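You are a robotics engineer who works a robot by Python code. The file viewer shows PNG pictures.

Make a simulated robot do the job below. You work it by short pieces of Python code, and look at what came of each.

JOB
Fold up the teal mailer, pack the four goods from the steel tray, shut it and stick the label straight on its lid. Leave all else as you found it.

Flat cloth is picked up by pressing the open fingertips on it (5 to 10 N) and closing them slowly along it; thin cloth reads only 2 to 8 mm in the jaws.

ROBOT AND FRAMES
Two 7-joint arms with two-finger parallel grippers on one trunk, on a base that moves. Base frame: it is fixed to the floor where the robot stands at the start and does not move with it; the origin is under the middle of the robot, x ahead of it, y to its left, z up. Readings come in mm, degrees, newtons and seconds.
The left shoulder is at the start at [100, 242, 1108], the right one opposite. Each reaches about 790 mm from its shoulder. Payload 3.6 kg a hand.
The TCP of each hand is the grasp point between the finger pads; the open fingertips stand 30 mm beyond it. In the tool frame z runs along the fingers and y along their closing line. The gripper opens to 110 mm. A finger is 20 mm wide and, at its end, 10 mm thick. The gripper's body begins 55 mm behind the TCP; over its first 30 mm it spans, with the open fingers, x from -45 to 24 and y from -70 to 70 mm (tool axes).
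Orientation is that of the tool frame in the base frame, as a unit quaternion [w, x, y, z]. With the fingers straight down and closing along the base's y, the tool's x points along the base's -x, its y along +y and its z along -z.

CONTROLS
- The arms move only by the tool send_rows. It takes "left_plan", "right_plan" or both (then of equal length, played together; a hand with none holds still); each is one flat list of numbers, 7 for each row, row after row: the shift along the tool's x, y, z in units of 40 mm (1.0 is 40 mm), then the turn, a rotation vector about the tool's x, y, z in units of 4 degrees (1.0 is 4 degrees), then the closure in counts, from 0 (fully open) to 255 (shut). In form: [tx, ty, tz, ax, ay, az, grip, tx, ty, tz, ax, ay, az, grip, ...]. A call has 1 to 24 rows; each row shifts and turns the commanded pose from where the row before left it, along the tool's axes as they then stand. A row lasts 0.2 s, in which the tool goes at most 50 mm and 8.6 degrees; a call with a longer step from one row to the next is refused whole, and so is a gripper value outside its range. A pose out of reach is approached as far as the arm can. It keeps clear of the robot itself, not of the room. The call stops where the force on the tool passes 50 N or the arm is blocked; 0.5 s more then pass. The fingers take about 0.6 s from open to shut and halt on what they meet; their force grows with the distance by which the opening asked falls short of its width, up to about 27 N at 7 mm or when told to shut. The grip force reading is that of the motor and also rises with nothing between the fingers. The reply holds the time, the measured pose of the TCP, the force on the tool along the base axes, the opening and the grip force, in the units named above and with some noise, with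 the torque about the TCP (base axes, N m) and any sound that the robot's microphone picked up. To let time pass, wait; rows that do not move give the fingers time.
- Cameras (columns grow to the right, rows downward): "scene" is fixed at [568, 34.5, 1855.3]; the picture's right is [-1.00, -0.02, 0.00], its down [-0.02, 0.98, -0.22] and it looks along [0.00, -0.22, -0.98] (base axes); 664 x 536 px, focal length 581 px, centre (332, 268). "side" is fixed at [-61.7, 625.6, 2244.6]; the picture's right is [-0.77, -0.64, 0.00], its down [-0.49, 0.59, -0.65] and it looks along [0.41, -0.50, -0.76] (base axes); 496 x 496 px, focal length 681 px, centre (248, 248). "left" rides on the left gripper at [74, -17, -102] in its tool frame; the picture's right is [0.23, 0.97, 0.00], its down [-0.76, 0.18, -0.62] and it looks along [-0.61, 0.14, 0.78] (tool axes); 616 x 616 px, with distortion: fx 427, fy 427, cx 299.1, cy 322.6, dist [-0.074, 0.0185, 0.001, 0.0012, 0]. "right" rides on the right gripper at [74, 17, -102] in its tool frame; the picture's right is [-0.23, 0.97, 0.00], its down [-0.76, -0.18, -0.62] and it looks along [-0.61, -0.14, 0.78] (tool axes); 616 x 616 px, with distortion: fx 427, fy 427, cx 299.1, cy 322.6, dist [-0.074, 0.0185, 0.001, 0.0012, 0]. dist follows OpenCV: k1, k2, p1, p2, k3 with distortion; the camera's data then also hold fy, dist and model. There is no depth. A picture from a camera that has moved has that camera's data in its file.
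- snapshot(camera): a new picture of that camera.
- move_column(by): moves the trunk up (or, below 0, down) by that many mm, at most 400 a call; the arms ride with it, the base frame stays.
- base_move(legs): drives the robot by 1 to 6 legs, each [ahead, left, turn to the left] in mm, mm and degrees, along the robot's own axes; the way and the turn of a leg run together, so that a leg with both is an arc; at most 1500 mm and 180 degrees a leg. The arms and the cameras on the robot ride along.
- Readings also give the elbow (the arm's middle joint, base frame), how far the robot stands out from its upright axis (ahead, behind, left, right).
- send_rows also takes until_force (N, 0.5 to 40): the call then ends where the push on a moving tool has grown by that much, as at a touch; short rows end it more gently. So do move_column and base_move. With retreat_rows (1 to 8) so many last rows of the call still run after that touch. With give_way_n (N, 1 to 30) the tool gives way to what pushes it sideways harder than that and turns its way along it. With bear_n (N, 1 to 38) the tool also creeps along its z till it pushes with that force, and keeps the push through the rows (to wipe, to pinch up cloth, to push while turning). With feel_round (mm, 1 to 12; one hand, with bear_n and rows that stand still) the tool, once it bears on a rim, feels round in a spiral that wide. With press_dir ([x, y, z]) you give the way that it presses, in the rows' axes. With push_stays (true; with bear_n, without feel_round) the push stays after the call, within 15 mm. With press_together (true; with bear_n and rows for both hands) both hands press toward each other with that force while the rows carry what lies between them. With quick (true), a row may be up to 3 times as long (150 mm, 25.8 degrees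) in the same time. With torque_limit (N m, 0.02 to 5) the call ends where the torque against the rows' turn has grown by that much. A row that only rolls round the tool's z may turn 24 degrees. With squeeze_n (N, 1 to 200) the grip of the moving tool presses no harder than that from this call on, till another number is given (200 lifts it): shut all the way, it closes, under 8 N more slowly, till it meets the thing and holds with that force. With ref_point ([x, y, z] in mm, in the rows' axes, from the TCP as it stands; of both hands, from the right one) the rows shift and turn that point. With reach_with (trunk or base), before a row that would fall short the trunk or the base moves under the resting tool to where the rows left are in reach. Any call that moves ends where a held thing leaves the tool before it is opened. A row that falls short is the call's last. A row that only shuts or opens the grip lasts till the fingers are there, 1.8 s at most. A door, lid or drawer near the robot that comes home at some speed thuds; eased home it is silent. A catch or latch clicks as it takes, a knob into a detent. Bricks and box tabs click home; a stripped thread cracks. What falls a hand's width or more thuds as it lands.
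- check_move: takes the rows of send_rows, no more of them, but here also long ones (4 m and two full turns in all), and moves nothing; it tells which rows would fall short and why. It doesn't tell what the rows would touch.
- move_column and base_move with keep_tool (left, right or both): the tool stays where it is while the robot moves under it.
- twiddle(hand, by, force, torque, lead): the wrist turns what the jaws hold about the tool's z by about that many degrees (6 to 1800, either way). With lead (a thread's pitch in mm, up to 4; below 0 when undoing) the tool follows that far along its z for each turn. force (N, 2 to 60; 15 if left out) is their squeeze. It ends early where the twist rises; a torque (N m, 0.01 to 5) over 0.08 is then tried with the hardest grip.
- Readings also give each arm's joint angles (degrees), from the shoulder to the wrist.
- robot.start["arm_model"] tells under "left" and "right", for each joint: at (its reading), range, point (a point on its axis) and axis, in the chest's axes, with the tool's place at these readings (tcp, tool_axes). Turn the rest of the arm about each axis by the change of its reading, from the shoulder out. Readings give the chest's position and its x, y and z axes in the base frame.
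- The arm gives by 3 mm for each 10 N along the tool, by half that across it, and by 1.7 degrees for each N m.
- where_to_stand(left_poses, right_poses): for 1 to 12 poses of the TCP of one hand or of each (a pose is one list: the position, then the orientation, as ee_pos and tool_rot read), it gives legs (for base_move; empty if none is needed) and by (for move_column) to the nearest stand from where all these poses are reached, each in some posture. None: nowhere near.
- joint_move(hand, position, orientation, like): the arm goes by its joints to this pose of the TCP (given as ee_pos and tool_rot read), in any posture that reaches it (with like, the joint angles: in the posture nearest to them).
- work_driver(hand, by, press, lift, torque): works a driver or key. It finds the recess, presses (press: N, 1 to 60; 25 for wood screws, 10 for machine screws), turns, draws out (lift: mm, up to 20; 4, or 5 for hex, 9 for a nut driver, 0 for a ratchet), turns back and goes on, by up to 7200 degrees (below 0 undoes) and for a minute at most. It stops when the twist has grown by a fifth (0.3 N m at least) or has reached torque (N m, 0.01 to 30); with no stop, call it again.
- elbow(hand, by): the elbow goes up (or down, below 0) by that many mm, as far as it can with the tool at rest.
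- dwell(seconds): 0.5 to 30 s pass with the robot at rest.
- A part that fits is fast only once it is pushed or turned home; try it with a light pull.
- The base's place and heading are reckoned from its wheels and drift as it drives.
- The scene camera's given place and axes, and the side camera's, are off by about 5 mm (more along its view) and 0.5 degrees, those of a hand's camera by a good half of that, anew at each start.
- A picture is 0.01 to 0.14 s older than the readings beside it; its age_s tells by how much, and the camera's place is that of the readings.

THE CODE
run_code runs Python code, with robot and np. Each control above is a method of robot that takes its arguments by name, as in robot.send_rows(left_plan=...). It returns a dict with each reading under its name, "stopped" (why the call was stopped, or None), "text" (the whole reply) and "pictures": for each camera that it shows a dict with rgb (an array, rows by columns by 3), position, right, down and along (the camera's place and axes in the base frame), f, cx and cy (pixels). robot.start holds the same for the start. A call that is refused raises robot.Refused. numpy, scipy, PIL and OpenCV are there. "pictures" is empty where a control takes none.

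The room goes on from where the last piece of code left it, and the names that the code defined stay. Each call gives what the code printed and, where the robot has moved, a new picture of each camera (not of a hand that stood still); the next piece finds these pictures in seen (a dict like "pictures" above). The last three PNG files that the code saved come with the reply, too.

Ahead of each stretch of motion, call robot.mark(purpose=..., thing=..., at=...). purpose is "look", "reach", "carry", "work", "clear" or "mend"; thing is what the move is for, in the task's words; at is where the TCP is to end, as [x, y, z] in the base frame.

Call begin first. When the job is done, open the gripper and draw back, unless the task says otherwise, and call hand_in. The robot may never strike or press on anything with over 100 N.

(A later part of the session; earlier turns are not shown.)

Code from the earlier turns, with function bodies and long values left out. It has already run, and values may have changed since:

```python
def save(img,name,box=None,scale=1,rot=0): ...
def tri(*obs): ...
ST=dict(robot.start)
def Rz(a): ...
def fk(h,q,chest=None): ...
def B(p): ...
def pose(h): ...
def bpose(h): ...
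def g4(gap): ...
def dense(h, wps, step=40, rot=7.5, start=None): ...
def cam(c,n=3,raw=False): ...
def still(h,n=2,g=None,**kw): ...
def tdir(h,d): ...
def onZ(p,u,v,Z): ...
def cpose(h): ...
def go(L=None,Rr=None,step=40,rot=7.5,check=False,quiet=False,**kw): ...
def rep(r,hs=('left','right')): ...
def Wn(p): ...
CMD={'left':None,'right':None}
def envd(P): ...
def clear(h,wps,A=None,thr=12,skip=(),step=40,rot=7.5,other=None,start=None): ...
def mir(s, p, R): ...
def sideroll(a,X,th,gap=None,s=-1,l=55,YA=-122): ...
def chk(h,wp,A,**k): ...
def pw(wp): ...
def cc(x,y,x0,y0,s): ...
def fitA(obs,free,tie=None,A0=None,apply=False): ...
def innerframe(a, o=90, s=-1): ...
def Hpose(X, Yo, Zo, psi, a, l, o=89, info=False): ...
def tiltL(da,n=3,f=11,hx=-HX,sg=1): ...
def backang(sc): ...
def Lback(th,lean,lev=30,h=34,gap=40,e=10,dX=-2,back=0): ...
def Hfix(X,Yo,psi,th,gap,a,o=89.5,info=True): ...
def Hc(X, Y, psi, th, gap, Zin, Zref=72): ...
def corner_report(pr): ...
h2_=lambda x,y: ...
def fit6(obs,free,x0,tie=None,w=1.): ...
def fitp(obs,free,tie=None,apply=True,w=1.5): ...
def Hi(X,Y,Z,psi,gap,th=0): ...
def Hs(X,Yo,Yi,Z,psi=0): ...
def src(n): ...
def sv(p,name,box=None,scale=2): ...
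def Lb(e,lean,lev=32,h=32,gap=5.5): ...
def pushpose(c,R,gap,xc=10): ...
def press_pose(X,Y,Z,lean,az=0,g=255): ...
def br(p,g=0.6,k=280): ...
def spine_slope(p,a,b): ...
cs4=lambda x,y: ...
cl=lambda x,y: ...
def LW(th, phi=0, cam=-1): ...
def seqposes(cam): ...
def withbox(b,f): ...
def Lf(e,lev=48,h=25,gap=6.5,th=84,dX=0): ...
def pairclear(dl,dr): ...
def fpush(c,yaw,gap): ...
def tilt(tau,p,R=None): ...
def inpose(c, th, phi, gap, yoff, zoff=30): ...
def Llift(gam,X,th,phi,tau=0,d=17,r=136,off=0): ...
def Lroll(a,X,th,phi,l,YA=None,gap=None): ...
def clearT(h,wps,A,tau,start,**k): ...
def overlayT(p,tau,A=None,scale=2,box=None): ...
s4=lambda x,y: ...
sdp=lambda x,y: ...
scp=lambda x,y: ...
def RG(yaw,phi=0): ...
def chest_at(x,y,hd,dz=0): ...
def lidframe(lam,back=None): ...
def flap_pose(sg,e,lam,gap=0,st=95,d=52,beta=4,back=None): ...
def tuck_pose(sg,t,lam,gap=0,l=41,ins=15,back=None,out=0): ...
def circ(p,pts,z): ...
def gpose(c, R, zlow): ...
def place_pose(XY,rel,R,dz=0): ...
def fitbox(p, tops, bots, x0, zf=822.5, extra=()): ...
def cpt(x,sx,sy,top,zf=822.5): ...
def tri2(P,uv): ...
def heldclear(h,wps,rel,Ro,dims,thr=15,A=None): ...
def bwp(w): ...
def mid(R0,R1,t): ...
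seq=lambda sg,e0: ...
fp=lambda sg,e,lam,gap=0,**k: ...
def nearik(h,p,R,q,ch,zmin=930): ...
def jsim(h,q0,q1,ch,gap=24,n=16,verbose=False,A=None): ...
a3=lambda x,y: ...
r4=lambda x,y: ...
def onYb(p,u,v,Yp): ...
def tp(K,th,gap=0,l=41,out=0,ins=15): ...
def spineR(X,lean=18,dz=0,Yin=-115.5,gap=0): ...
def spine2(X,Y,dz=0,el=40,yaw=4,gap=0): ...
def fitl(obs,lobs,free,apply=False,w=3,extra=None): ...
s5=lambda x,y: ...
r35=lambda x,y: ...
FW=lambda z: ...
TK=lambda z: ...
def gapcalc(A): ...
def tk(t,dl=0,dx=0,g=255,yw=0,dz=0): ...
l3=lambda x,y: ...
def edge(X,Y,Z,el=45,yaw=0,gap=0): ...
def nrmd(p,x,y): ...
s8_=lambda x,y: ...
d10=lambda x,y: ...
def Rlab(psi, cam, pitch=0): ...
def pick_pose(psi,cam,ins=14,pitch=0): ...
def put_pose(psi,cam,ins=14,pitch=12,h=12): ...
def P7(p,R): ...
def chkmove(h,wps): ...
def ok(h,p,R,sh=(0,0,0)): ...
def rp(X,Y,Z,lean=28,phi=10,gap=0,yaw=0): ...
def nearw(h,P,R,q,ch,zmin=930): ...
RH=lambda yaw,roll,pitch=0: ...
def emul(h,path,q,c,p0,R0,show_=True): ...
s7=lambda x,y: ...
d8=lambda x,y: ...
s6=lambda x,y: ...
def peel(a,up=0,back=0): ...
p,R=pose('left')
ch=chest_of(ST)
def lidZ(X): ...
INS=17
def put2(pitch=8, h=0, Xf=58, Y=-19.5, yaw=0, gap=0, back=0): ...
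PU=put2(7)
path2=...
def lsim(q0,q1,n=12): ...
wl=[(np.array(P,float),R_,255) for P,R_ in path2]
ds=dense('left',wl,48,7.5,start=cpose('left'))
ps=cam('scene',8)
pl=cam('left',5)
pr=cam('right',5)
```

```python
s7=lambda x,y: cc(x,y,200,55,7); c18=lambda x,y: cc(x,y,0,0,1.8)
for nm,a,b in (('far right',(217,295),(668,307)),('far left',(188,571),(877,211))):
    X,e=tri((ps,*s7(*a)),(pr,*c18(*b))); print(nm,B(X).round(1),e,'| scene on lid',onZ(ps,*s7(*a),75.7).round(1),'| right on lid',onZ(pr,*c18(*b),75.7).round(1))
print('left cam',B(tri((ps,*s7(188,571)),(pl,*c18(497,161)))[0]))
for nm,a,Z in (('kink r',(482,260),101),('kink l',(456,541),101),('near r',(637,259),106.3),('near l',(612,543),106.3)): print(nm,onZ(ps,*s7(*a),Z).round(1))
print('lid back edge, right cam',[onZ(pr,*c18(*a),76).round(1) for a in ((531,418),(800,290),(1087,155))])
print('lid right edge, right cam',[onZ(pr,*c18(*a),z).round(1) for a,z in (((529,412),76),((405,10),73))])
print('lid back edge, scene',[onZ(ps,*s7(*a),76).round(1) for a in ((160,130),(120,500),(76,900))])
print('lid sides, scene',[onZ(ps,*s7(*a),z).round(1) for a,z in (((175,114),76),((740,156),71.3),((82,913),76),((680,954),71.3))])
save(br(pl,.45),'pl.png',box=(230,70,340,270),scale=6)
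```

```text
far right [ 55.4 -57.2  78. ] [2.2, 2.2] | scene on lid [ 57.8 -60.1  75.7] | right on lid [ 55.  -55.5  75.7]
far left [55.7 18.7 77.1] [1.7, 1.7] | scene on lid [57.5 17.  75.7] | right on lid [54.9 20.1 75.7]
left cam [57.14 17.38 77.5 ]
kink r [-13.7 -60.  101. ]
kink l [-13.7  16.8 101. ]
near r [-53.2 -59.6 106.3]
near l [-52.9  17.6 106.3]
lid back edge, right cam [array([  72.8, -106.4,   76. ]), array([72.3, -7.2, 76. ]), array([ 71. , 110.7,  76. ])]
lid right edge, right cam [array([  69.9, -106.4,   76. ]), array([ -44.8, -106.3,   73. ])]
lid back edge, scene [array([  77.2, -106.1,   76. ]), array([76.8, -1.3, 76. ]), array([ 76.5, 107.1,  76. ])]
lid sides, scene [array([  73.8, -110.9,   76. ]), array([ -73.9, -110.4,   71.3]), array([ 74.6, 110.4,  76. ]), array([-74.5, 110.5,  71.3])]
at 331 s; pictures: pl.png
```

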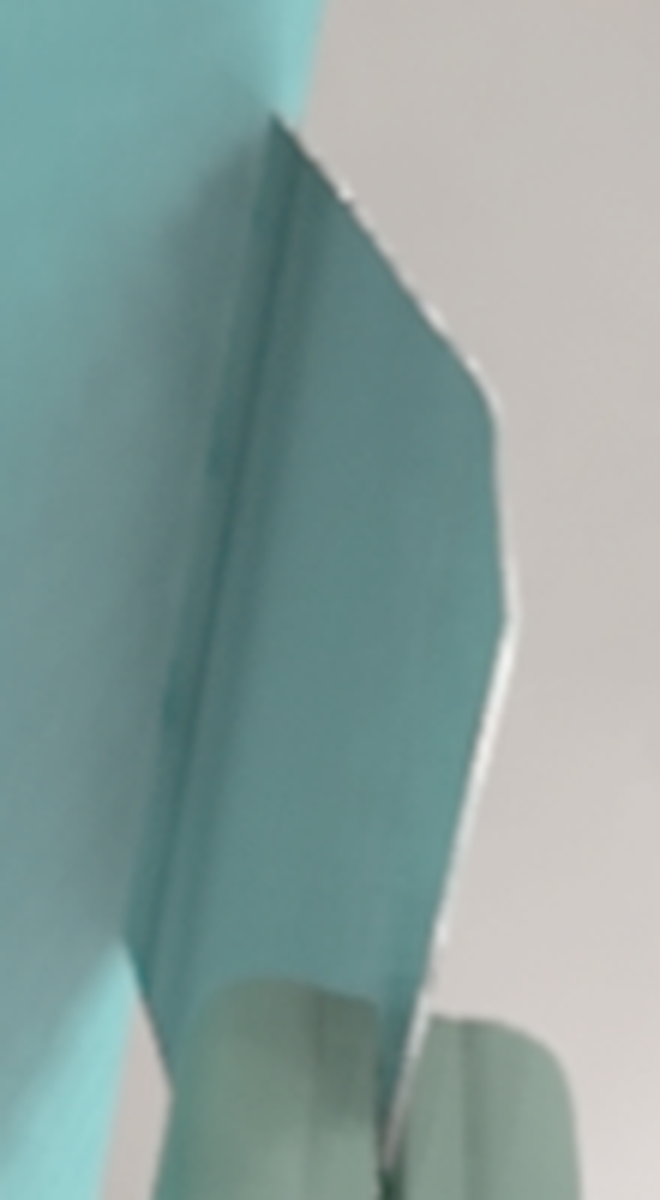

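```python
CMD['left']=CMD['right']=None
pb,Rb=bpose('left')
wl=[bwp((pb+[-1.8,0,-8],Rb,255)),bwp((pb+[-2.7,0,-14.5],Rb,255,3))]
# the right arm's frame reads the mailer about 3 mm nearer and 4 mm more to the left than the overhead camera does
OFF=np.array([-3.,4,0])
def rq(X,Y,h,lean=20,phi=20,gap=0): 
    w=rp(X+OFF[0],Y+OFF[1],lidZ(X)+h,lean,phi,gap); return bwp(w)
wr=[rq(28,-70,50),rq(40,-21.5,16)]
print(pairclear(dense('left',wl),dense('right',wr+[rq(40,-21.5,0)])))
go(L=wl,Rr=wr+[rq(40,-21.5,0)],check=True)
robot.mark(purpose='carry',thing='label',at=[float(v) for v in wl[-1][0]])
r=go(L=wl,Rr=wr); print(ST['right_elbow'])
ps=cam('scene',8); pl=cam('left',5); pr=cam('right',5)
save(br(ps,.7,260),'scene.png',box=(200,55,340,220),scale=7); save(br(pl,.5),'pl.png',box=(130,0,400,400),scale=3); save(pr['rgb'],'pr.png',scale=1.8)
```

```text
[75, 56, 38, 29, 23]
5 rows: every row is in reach
t 332.8 stopped: None
left Btcp [-69.8 -19.4  93. ] tip [-40.1 -19.4  89.2] z [ 0.99 -0.   -0.13] x [ 0.  1. -0.] F [ 0.7 -0.9  0. ] M [-0.03  0.03 -0.03] gap 0.0 26.8 q [  86   -5 -136   88  143  114 -172]
right Btcp [ 34.6 -22.8 123. ] tip [ 44.9 -13.1  96.6] z [ 0.35  0.32 -0.88] x [-0.94  0.12 -0.33] F [ 0.  -0.1 -0.9] M [0.01 0.06 0.  ] gap 0.0 19.8 q [ 78  12 -77  62  86 -72  74]
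  > stops so far: 1, the hardest at 54 N
[456.7, -708.4, 1129.1]
at 333 s; pictures: scene, right, left, side, scene.png, pl.png, pr.png
```

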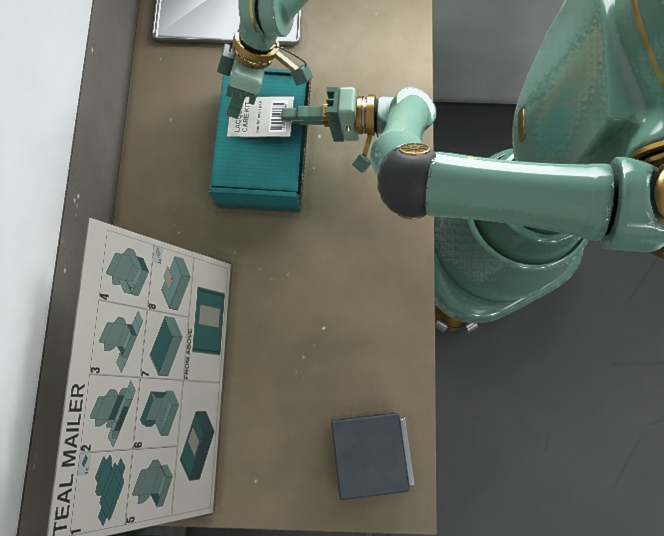

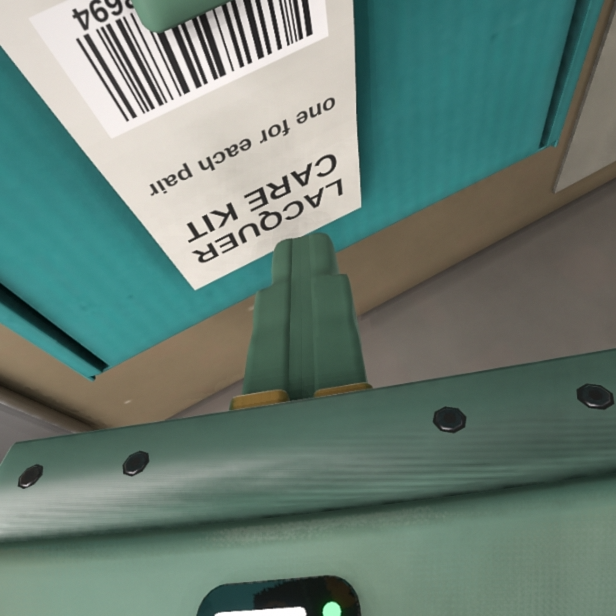

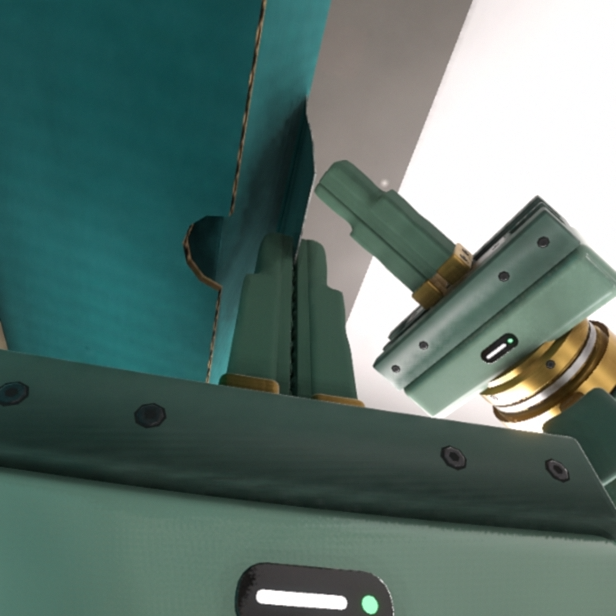

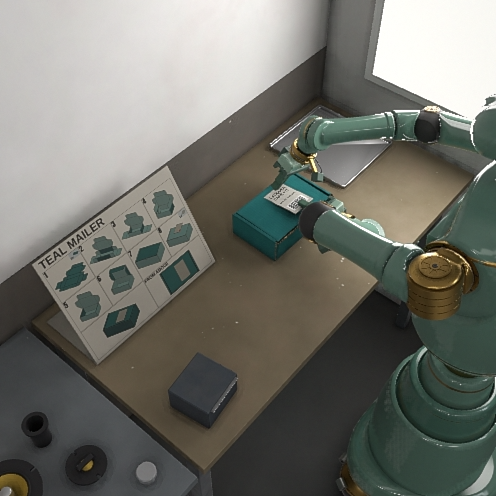

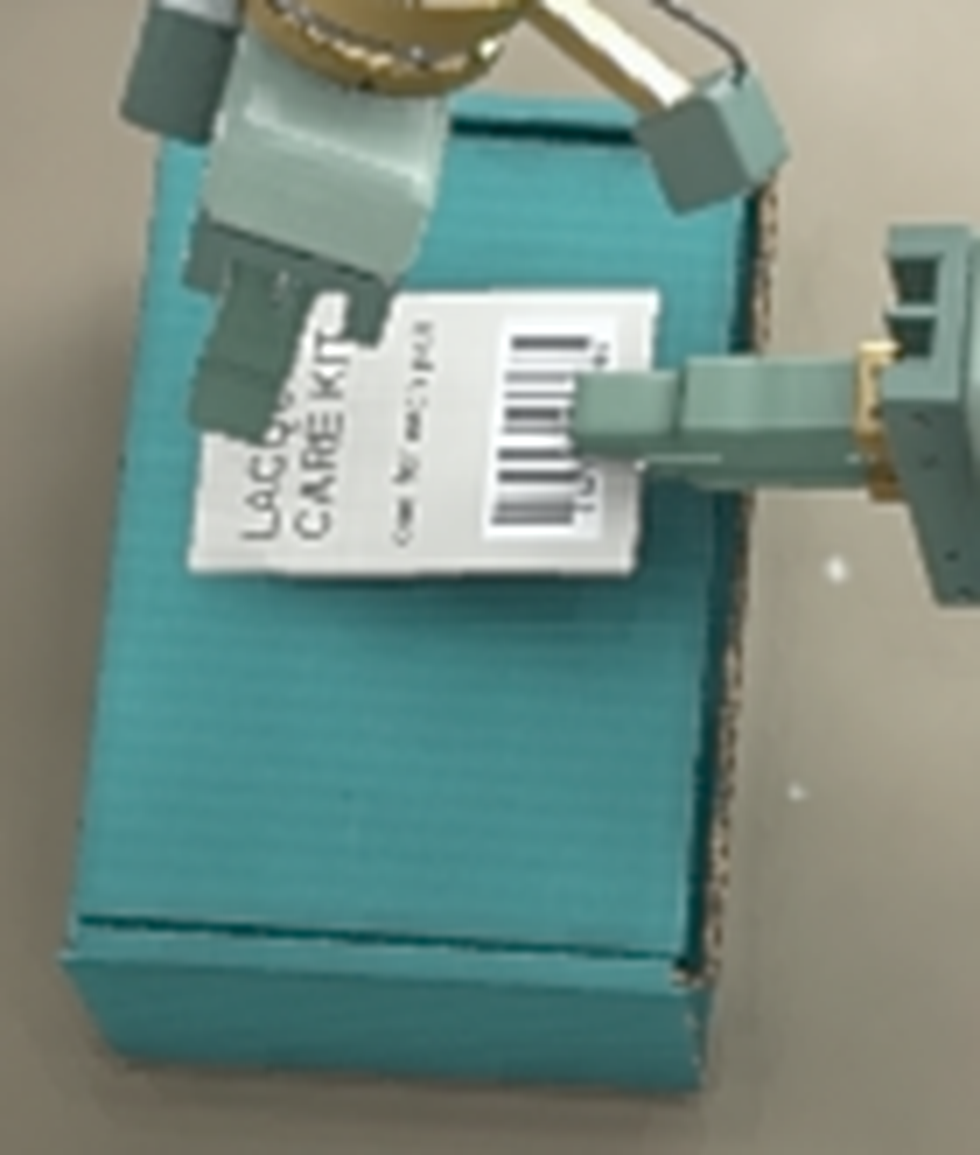

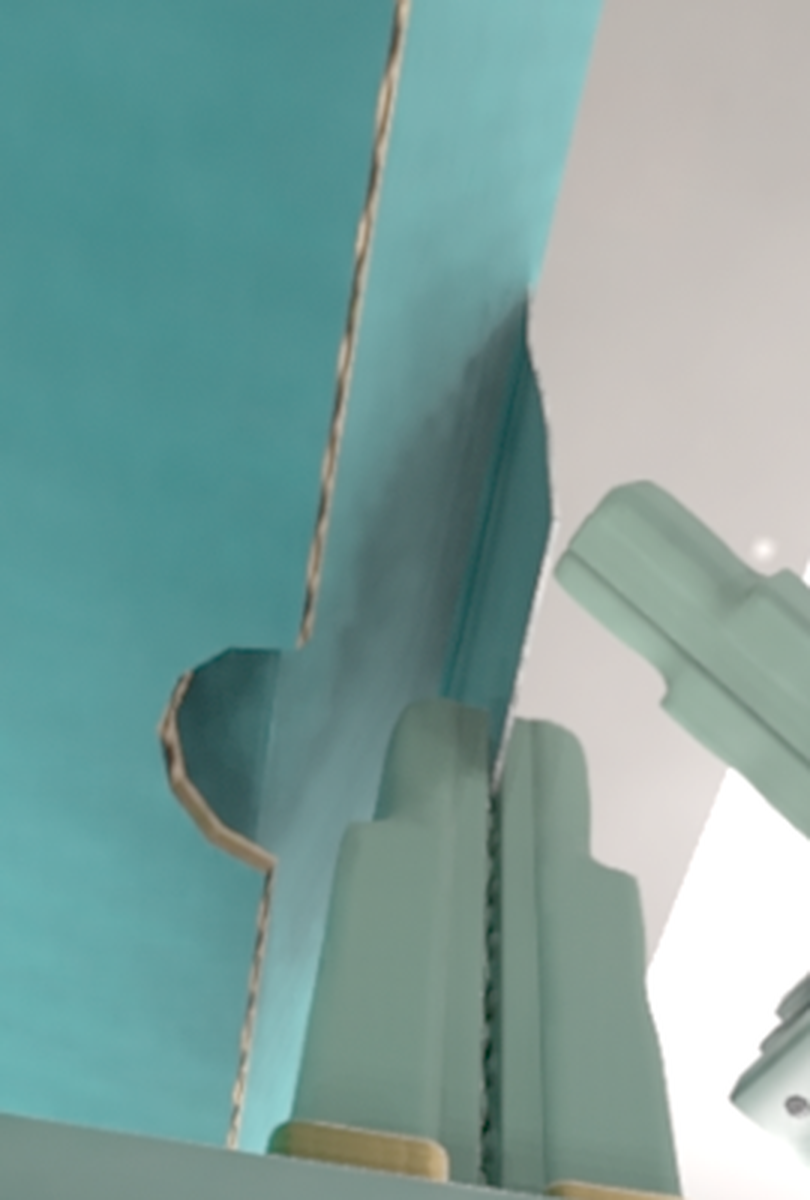

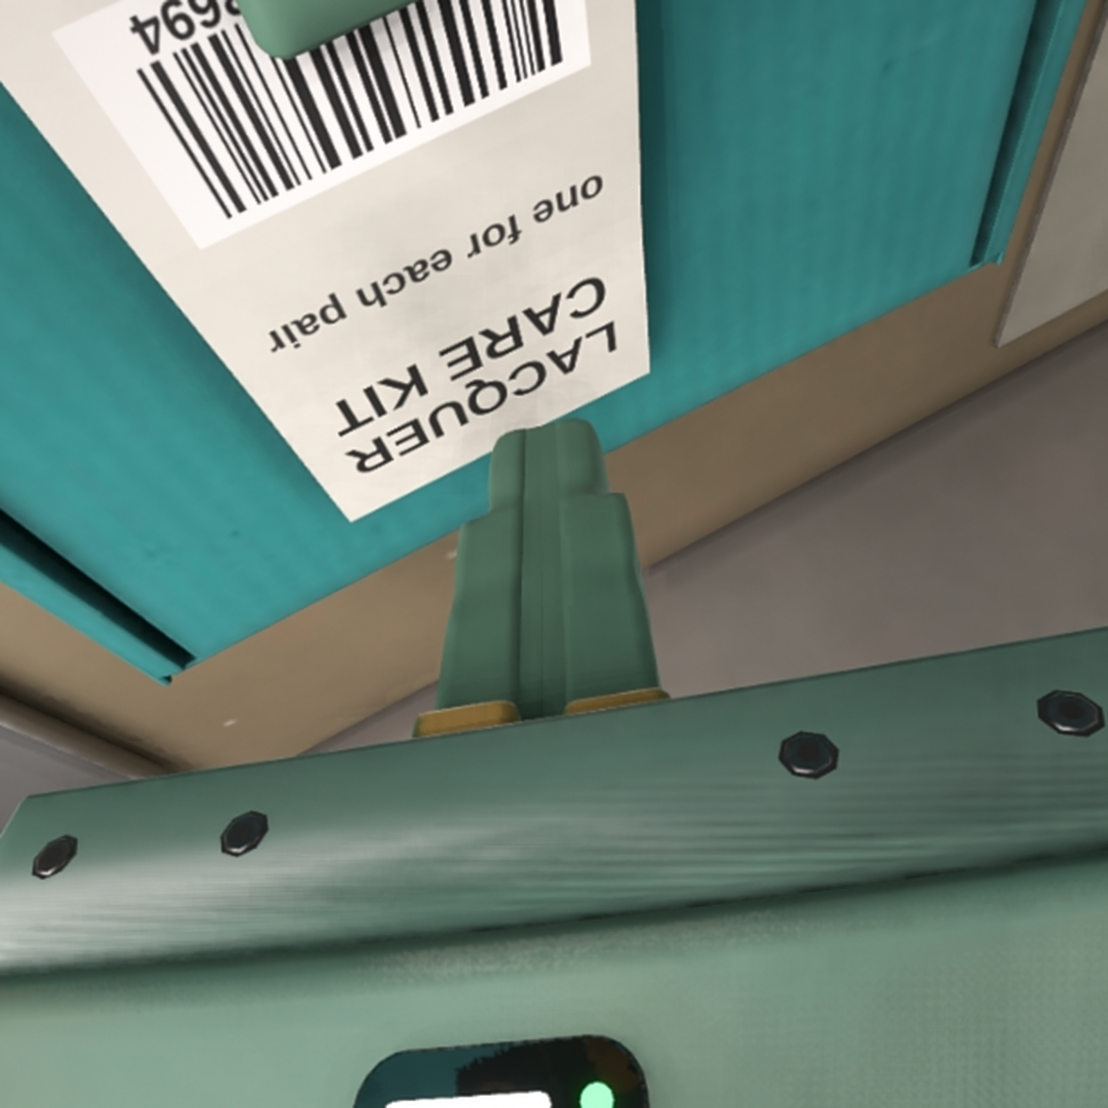

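```python
a,b=[onZ(pr,*c18(*q),75.7) for q in ((351,521),(650,372))]; c,d=[onZ(pr,*c18(*q),76) for q in ((195,662),(972,266))]
ang=lambda u,v: np.degrees(np.arctan2(-(v-u)[0],(v-u)[1]))
print(a.round(1),b.round(1),c.round(1),d.round(1),'label %.2f lid %.2f'%(ang(a,b),ang(c,d)))
ctr=(a+b)/2; p,R=bpose('right'); print('contact corner now',(p+R@[10,-7,30]).round(1))
assert abs(ang(a,b)-ang(c,d))<1.5
OFF=np.array([ctr[0]-57.6,ctr[1]+21.5,0]); print(OFF)
CMD['right']=None
robot.mark(purpose='work',thing='label',at=[float(v) for v in rq(42,-21.5,0)[0]])
r=go(Rr=[rq(42,-21.5,6),rq(42,-21.5,-6)],until_force=4)
p,R=bpose('right'); print((p+R@[10,-7,30]).round(1))
if r['stopped']:
    r=still('right',3,bear_n=10,press_dir=tdir('right',[0,0,-1]),push_stays=True); CMD['right']=None; rep(r,('left',))
ps=cam('scene',8); pl=cam('left',5); pr=cam('right',5)
save(br(pl,.5),'pl.png',box=(130,0,400,400),scale=3); save(pr['rgb'],'pr.png',scale=1.8)
```

```text
[ 54.8 -56.6  75.7] [54.9 18.5 75.7] [  73.5 -107.9   76. ] [ 71.4 110.9  76. ] label -0.09 lid 0.56
contact corner now [ 35.6 -18.5  90.9]
[-2.76  2.44  0.  ]
t 334.4 stopped: stopped in row 2 (right hand): the force on the tool changed by as much as was asked; the commanded pose now lies on the row's line, as far along as the tool got
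right Btcp [ 39.2 -22.3 109.1] tip [ 49.3 -12.6  82.6] z [ 0.34  0.32 -0.88] x [-0.94  0.12 -0.32] F [-1.  -0.1  1.1] M [-0.    0.04 -0.03] gap 0.0 19.7 q [ 76  10 -77  58  85 -70  71]
  > stops so far: 1, the hardest at 54 N
[ 40.  -18.1  77. ]
t 335.1 stopped: None
right Btcp [ 39.5 -22.5 107.3] tip [ 49.8 -12.8  80.8] z [ 0.34  0.32 -0.88] x [-0.94  0.12 -0.32] F [-0.1 -0.4  9.3] M [-0.03 -0.02  0.02] gap 0.0 20.2 q [ 76  10 -77  58  85 -70  71]
  > stops so far: 1, the hardest at 54 N
t 335.1 stopped: None
left Btcp [-69.3 -19.   93. ] tip [-39.6 -19.   89.2] z [ 0.99 -0.   -0.13] x [ 0.  1. -0.] F [ 3.8  0.4 -0.8] M [0.05 0.01 0.  ] gap 0.0 27.5 q [  86   -5 -136   88  143  114 -172]
  > stops so far: 1, the hardest at 54 N
at 335 s; pictures: scene, right, side, pl.png, pr.png
```

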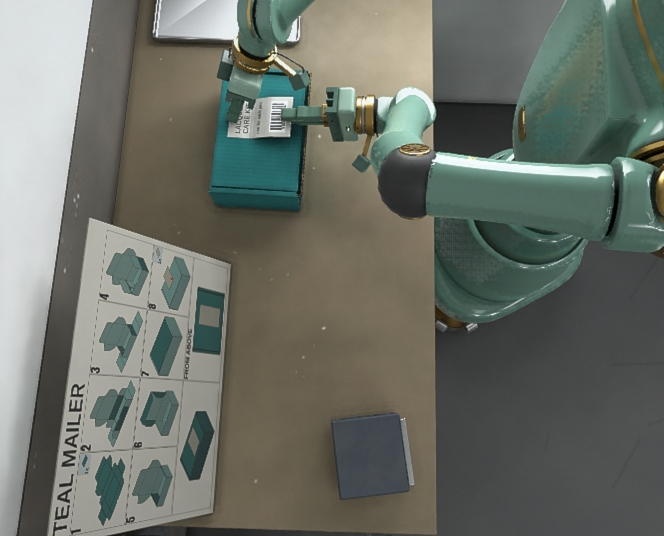

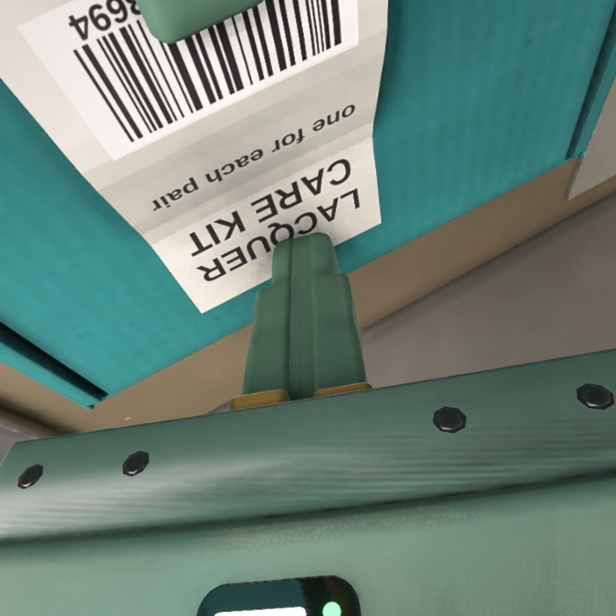

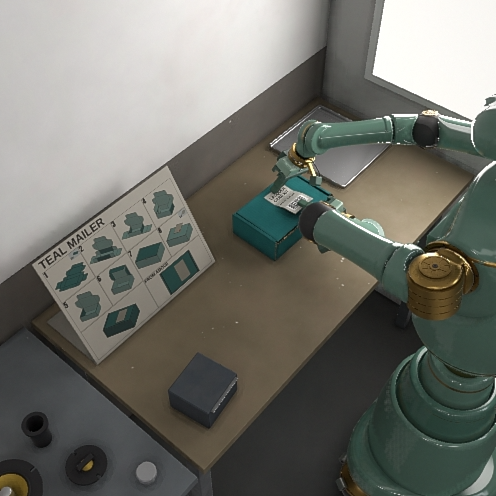

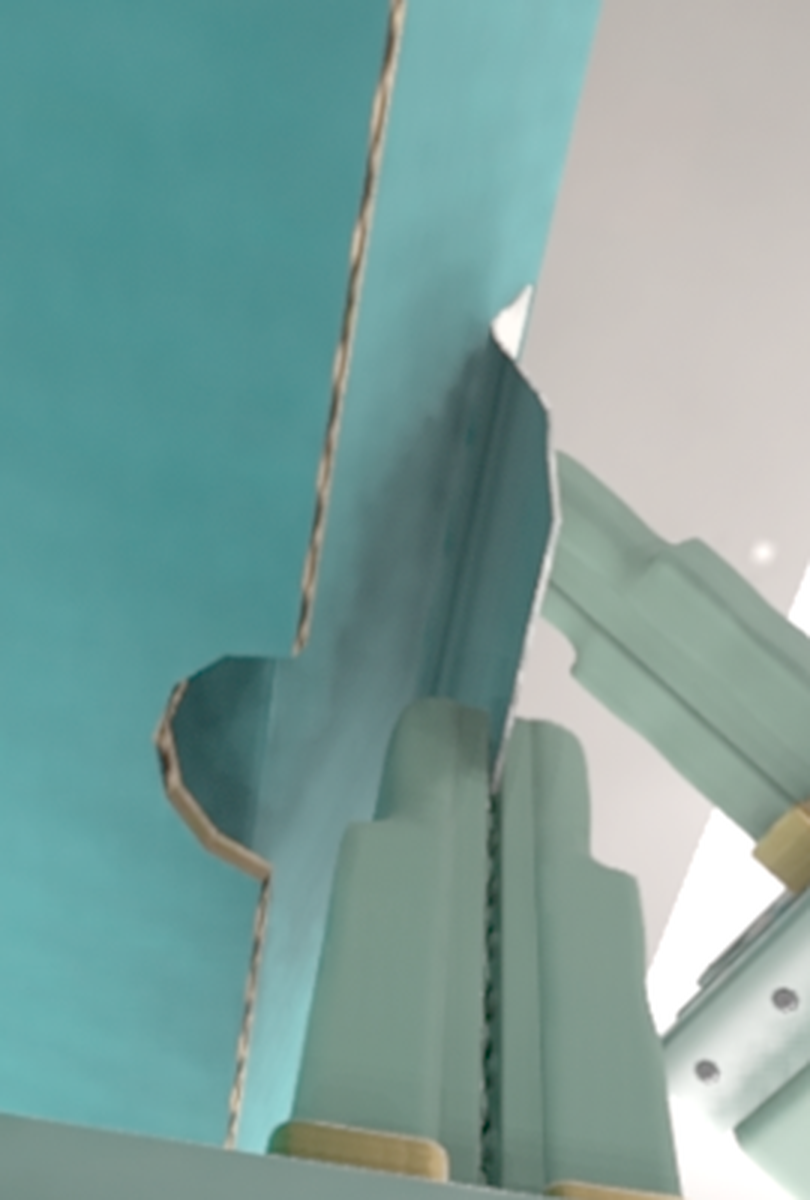

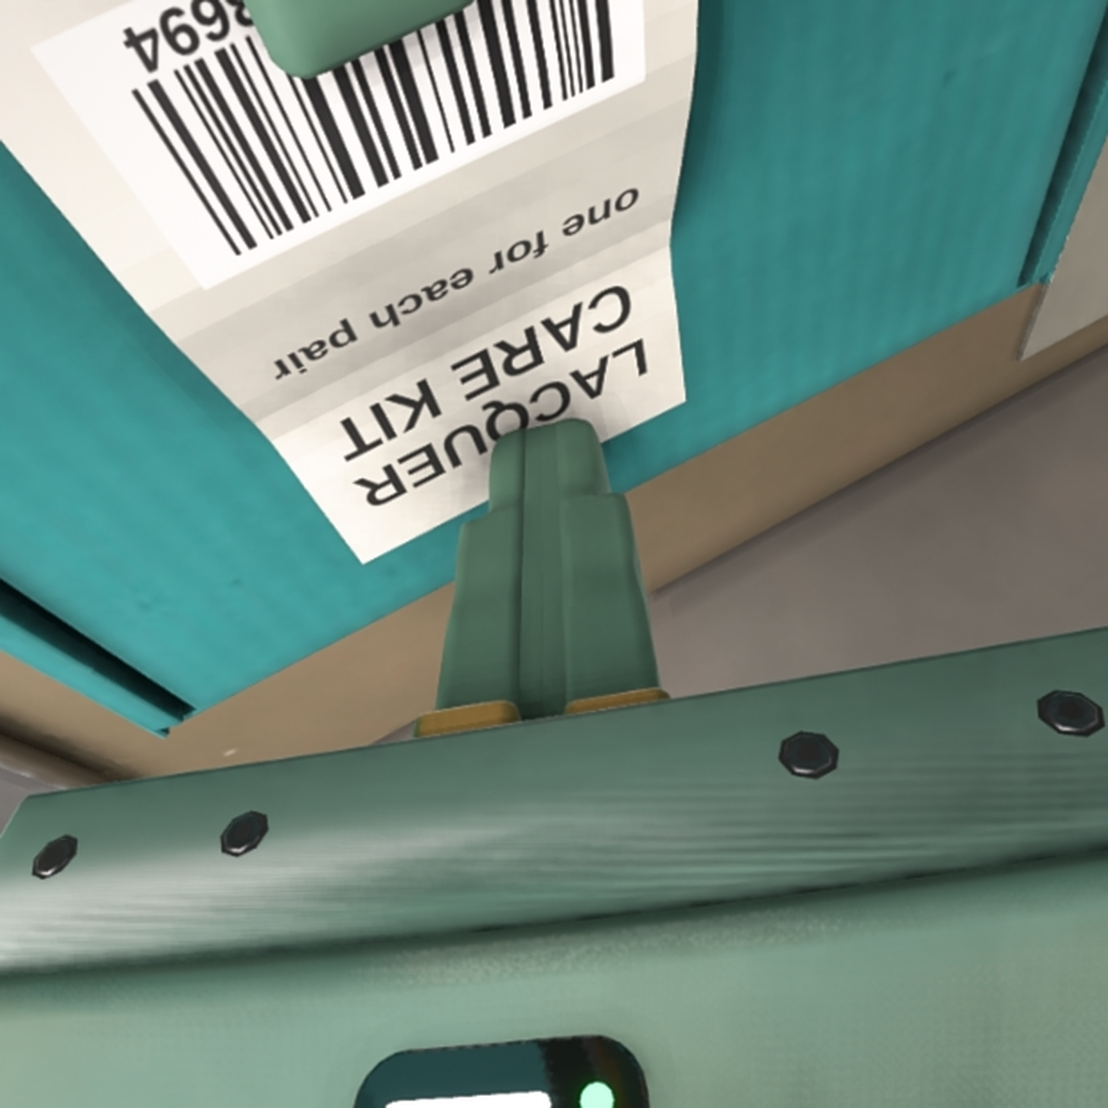

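```python
p,R=cpose('left'); z=R[:,2]
wl=[(p+[0,0,2.5],R,g4(7),2),(p+[0,0,2]-12*z,R,g4(7)),(p+[0,0,2]-30*z,R,g4(7))]
wl2=[(p+[-32,40,35],R,g4(12)),(p+[-45,150,80],Rz(-8)@R,g4(30)),(np.array([560,-170,1010.]),Rz(-18)@R,g4(60))]
print(pairclear(dense('left',wl+wl2),[(*pose('right'),255)]))
go(L=wl+wl2,check=True)
robot.mark(purpose='clear',thing='label',at=[float(v) for v in wl2[-1][0]])
r=go(L=wl); rep(r,('right',))
ps=cam('scene',8); pl=cam('left',5); pr=cam('right',5)
save(br(pl,.5),'pl.png',box=(130,0,400,400),scale=3); save(pr['rgb'],'pr.png',scale=1.8)
```

```text
[26, 26, 37, 41, 33, 27, 53, 87, 123, 154, 186, 218, 250]
13 rows: every row is in reach
t 337.0 stopped: None
left Btcp [-99.7 -16.5  99.1] tip [-70.  -16.5  95.3] z [ 0.99 -0.   -0.13] x [ 0.  1. -0.] F [ 0.  -0.3  0.1] M [ 0.01 -0.01 -0.03] gap 6.3 0.0 q [  89   -8 -139   94  142  123 -173]
  > stops so far: 1, the hardest at 54 N
t 337.0 stopped: None
right Btcp [ 39.4 -22.5 107.2] tip [ 49.8 -12.7  80.8] z [ 0.35  0.33 -0.88] x [-0.94  0.12 -0.33] F [ 1.7 -0.8  8.8] M [-0.01 -0.08  0.  ] gap 0.0 19.2 q [ 76  10 -77  58  85 -69  71]
  > stops so far: 1, the hardest at 54 N
at 337 s; pictures: scene, left, side, pl.png, pr.png
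```

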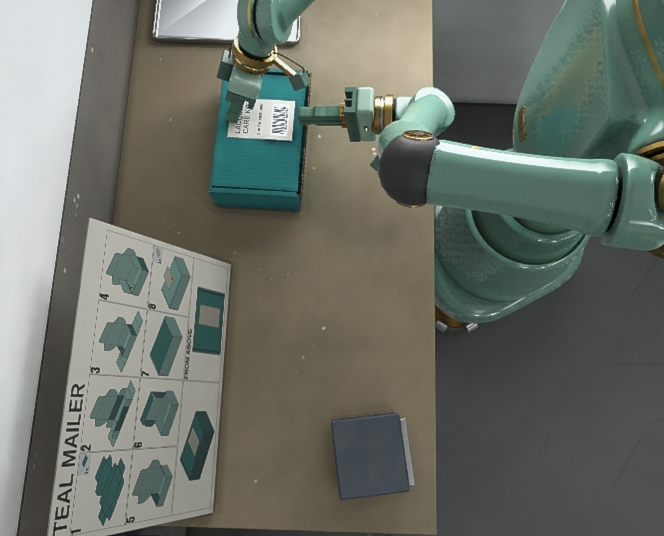

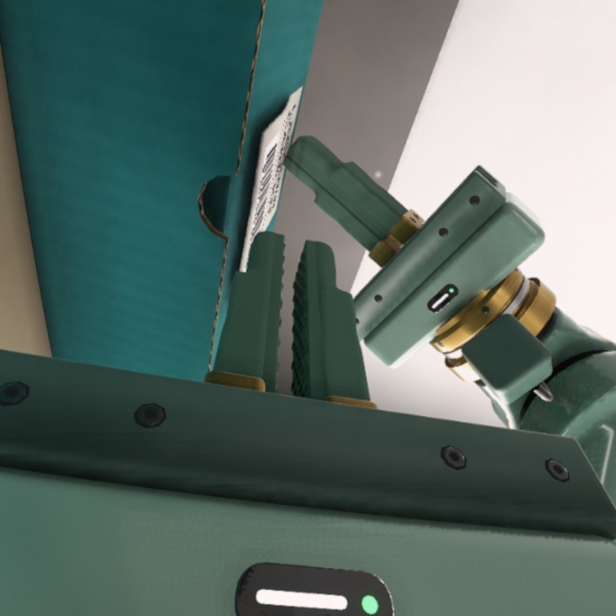

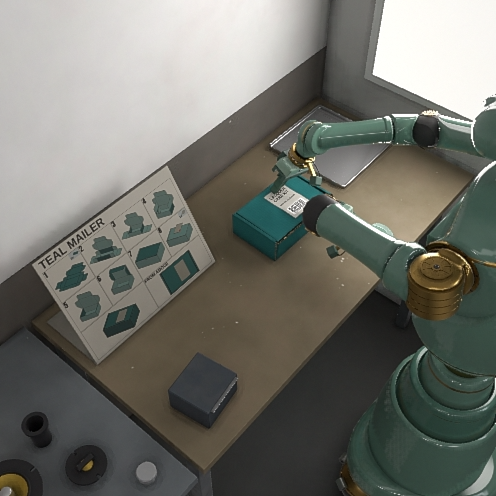

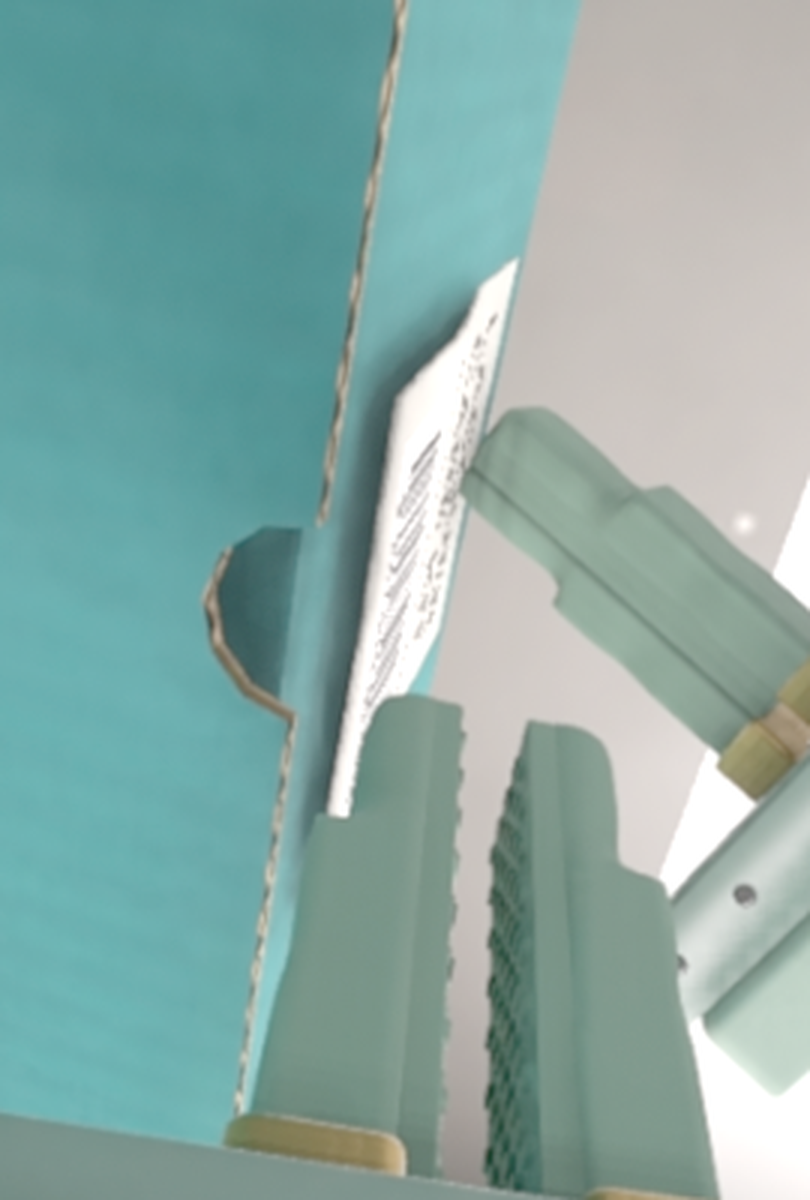

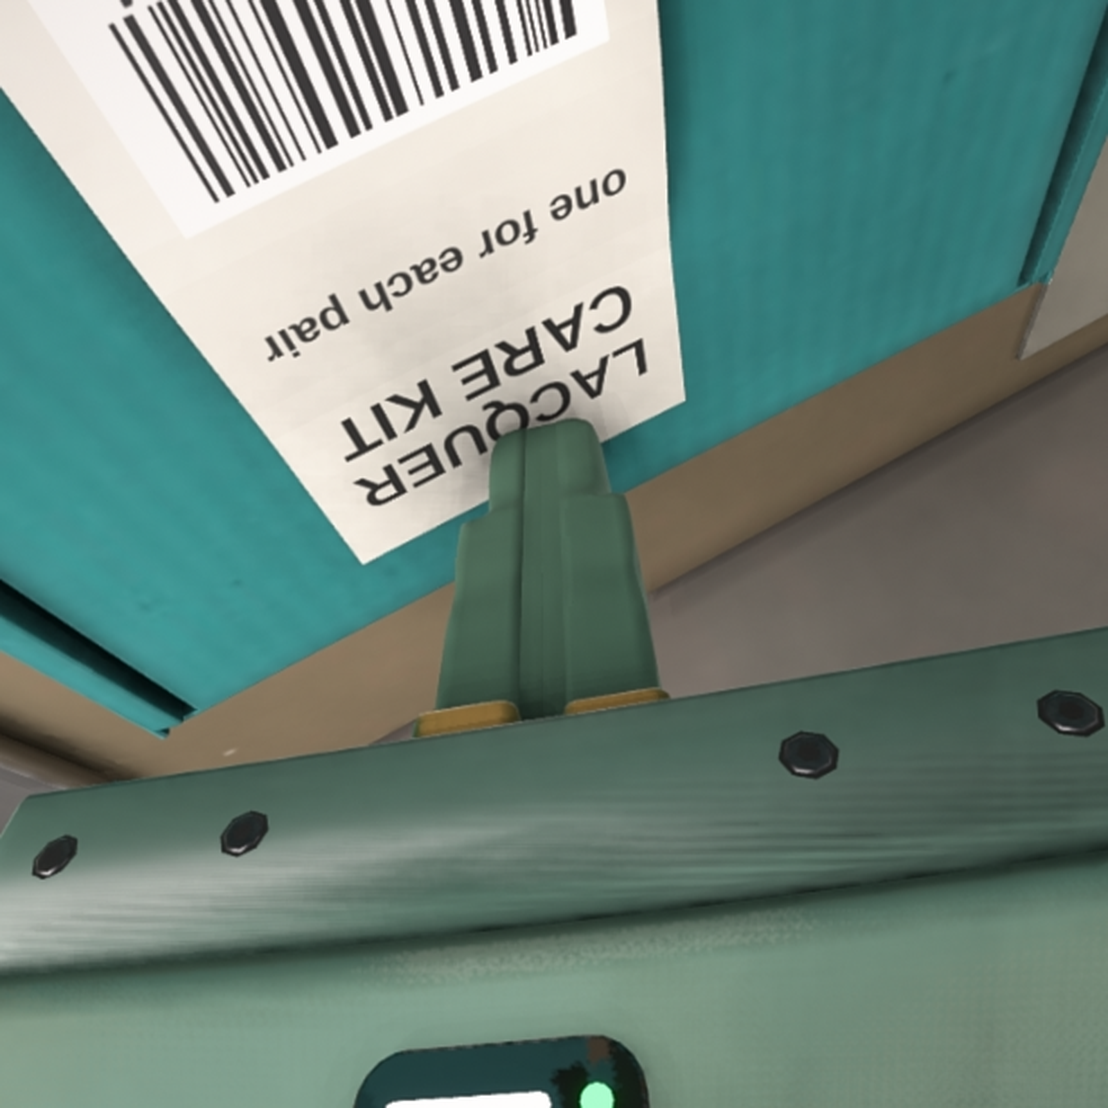

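```python
pb,Rb=bpose('left')
wl=[bwp((pb+[-12,45,10],Rz(-6)@Rb,g4(20))),bwp(((-125,125,122),Rz(-25)@Rb,g4(45)))]
go(L=wl,check=True)
r=go(L=wl,quiet=True); print(r['stopped'],ST['left_joint angles'],[l for l in r['text'].split('\n') if 'press' in l])
CMD['right']=None; pb,Rb=bpose('right')
wr=[bwp((pb+[-dx,0,-dx*.035],Rb,255)) for dx in np.arange(8,49,8)]
wr2=[bwp((pb+[-dx,0,-dx*.035],Rb,255)) for dx in np.arange(56,89,8)]
print(pairclear([(*pose('left'),g4(45))],dense('right',wr+wr2)))
robot.mark(purpose='work',thing='label',at=[float(v) for v in wr2[-1][0]])
r=go(Rr=wr,bear_n=7,press_dir=tdir('right',[0,0,-1]))
ps=cam('scene',8); pl=cam('left',5); pr=cam('right',5)
save(br(ps,.7,260),'scene.png',box=(200,55,340,220),scale=7); save(br(pl,.6),'pl.png',scale=1.8); save(pr['rgb'],'pr.png',scale=1.8)
```

```text
5 rows: every row is in reach
None [95.7, 32.4, -147.4, 118.6, 111.0, 90.6, -159.6] ['right_still pressing with: 10']
[108, 108, 108, 104, 100, 95, 91, 88, 86, 84, 82]
t 340.2 stopped: None
right Btcp [ -7.3 -21.8 107. ] tip [  3.1 -12.   80.6] z [ 0.35  0.33 -0.88] x [-0.94  0.12 -0.33] F [ 3.2 -0.1  8.1] M [ 0.04 -0.1  -0.02] gap 0.0 20.1 q [ 74  17 -79  76  80 -72  84]
  > stops so far: 1, the hardest at 54 N
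at 340 s; pictures: scene, right, left, side, scene.png, pl.png, pr.png
```

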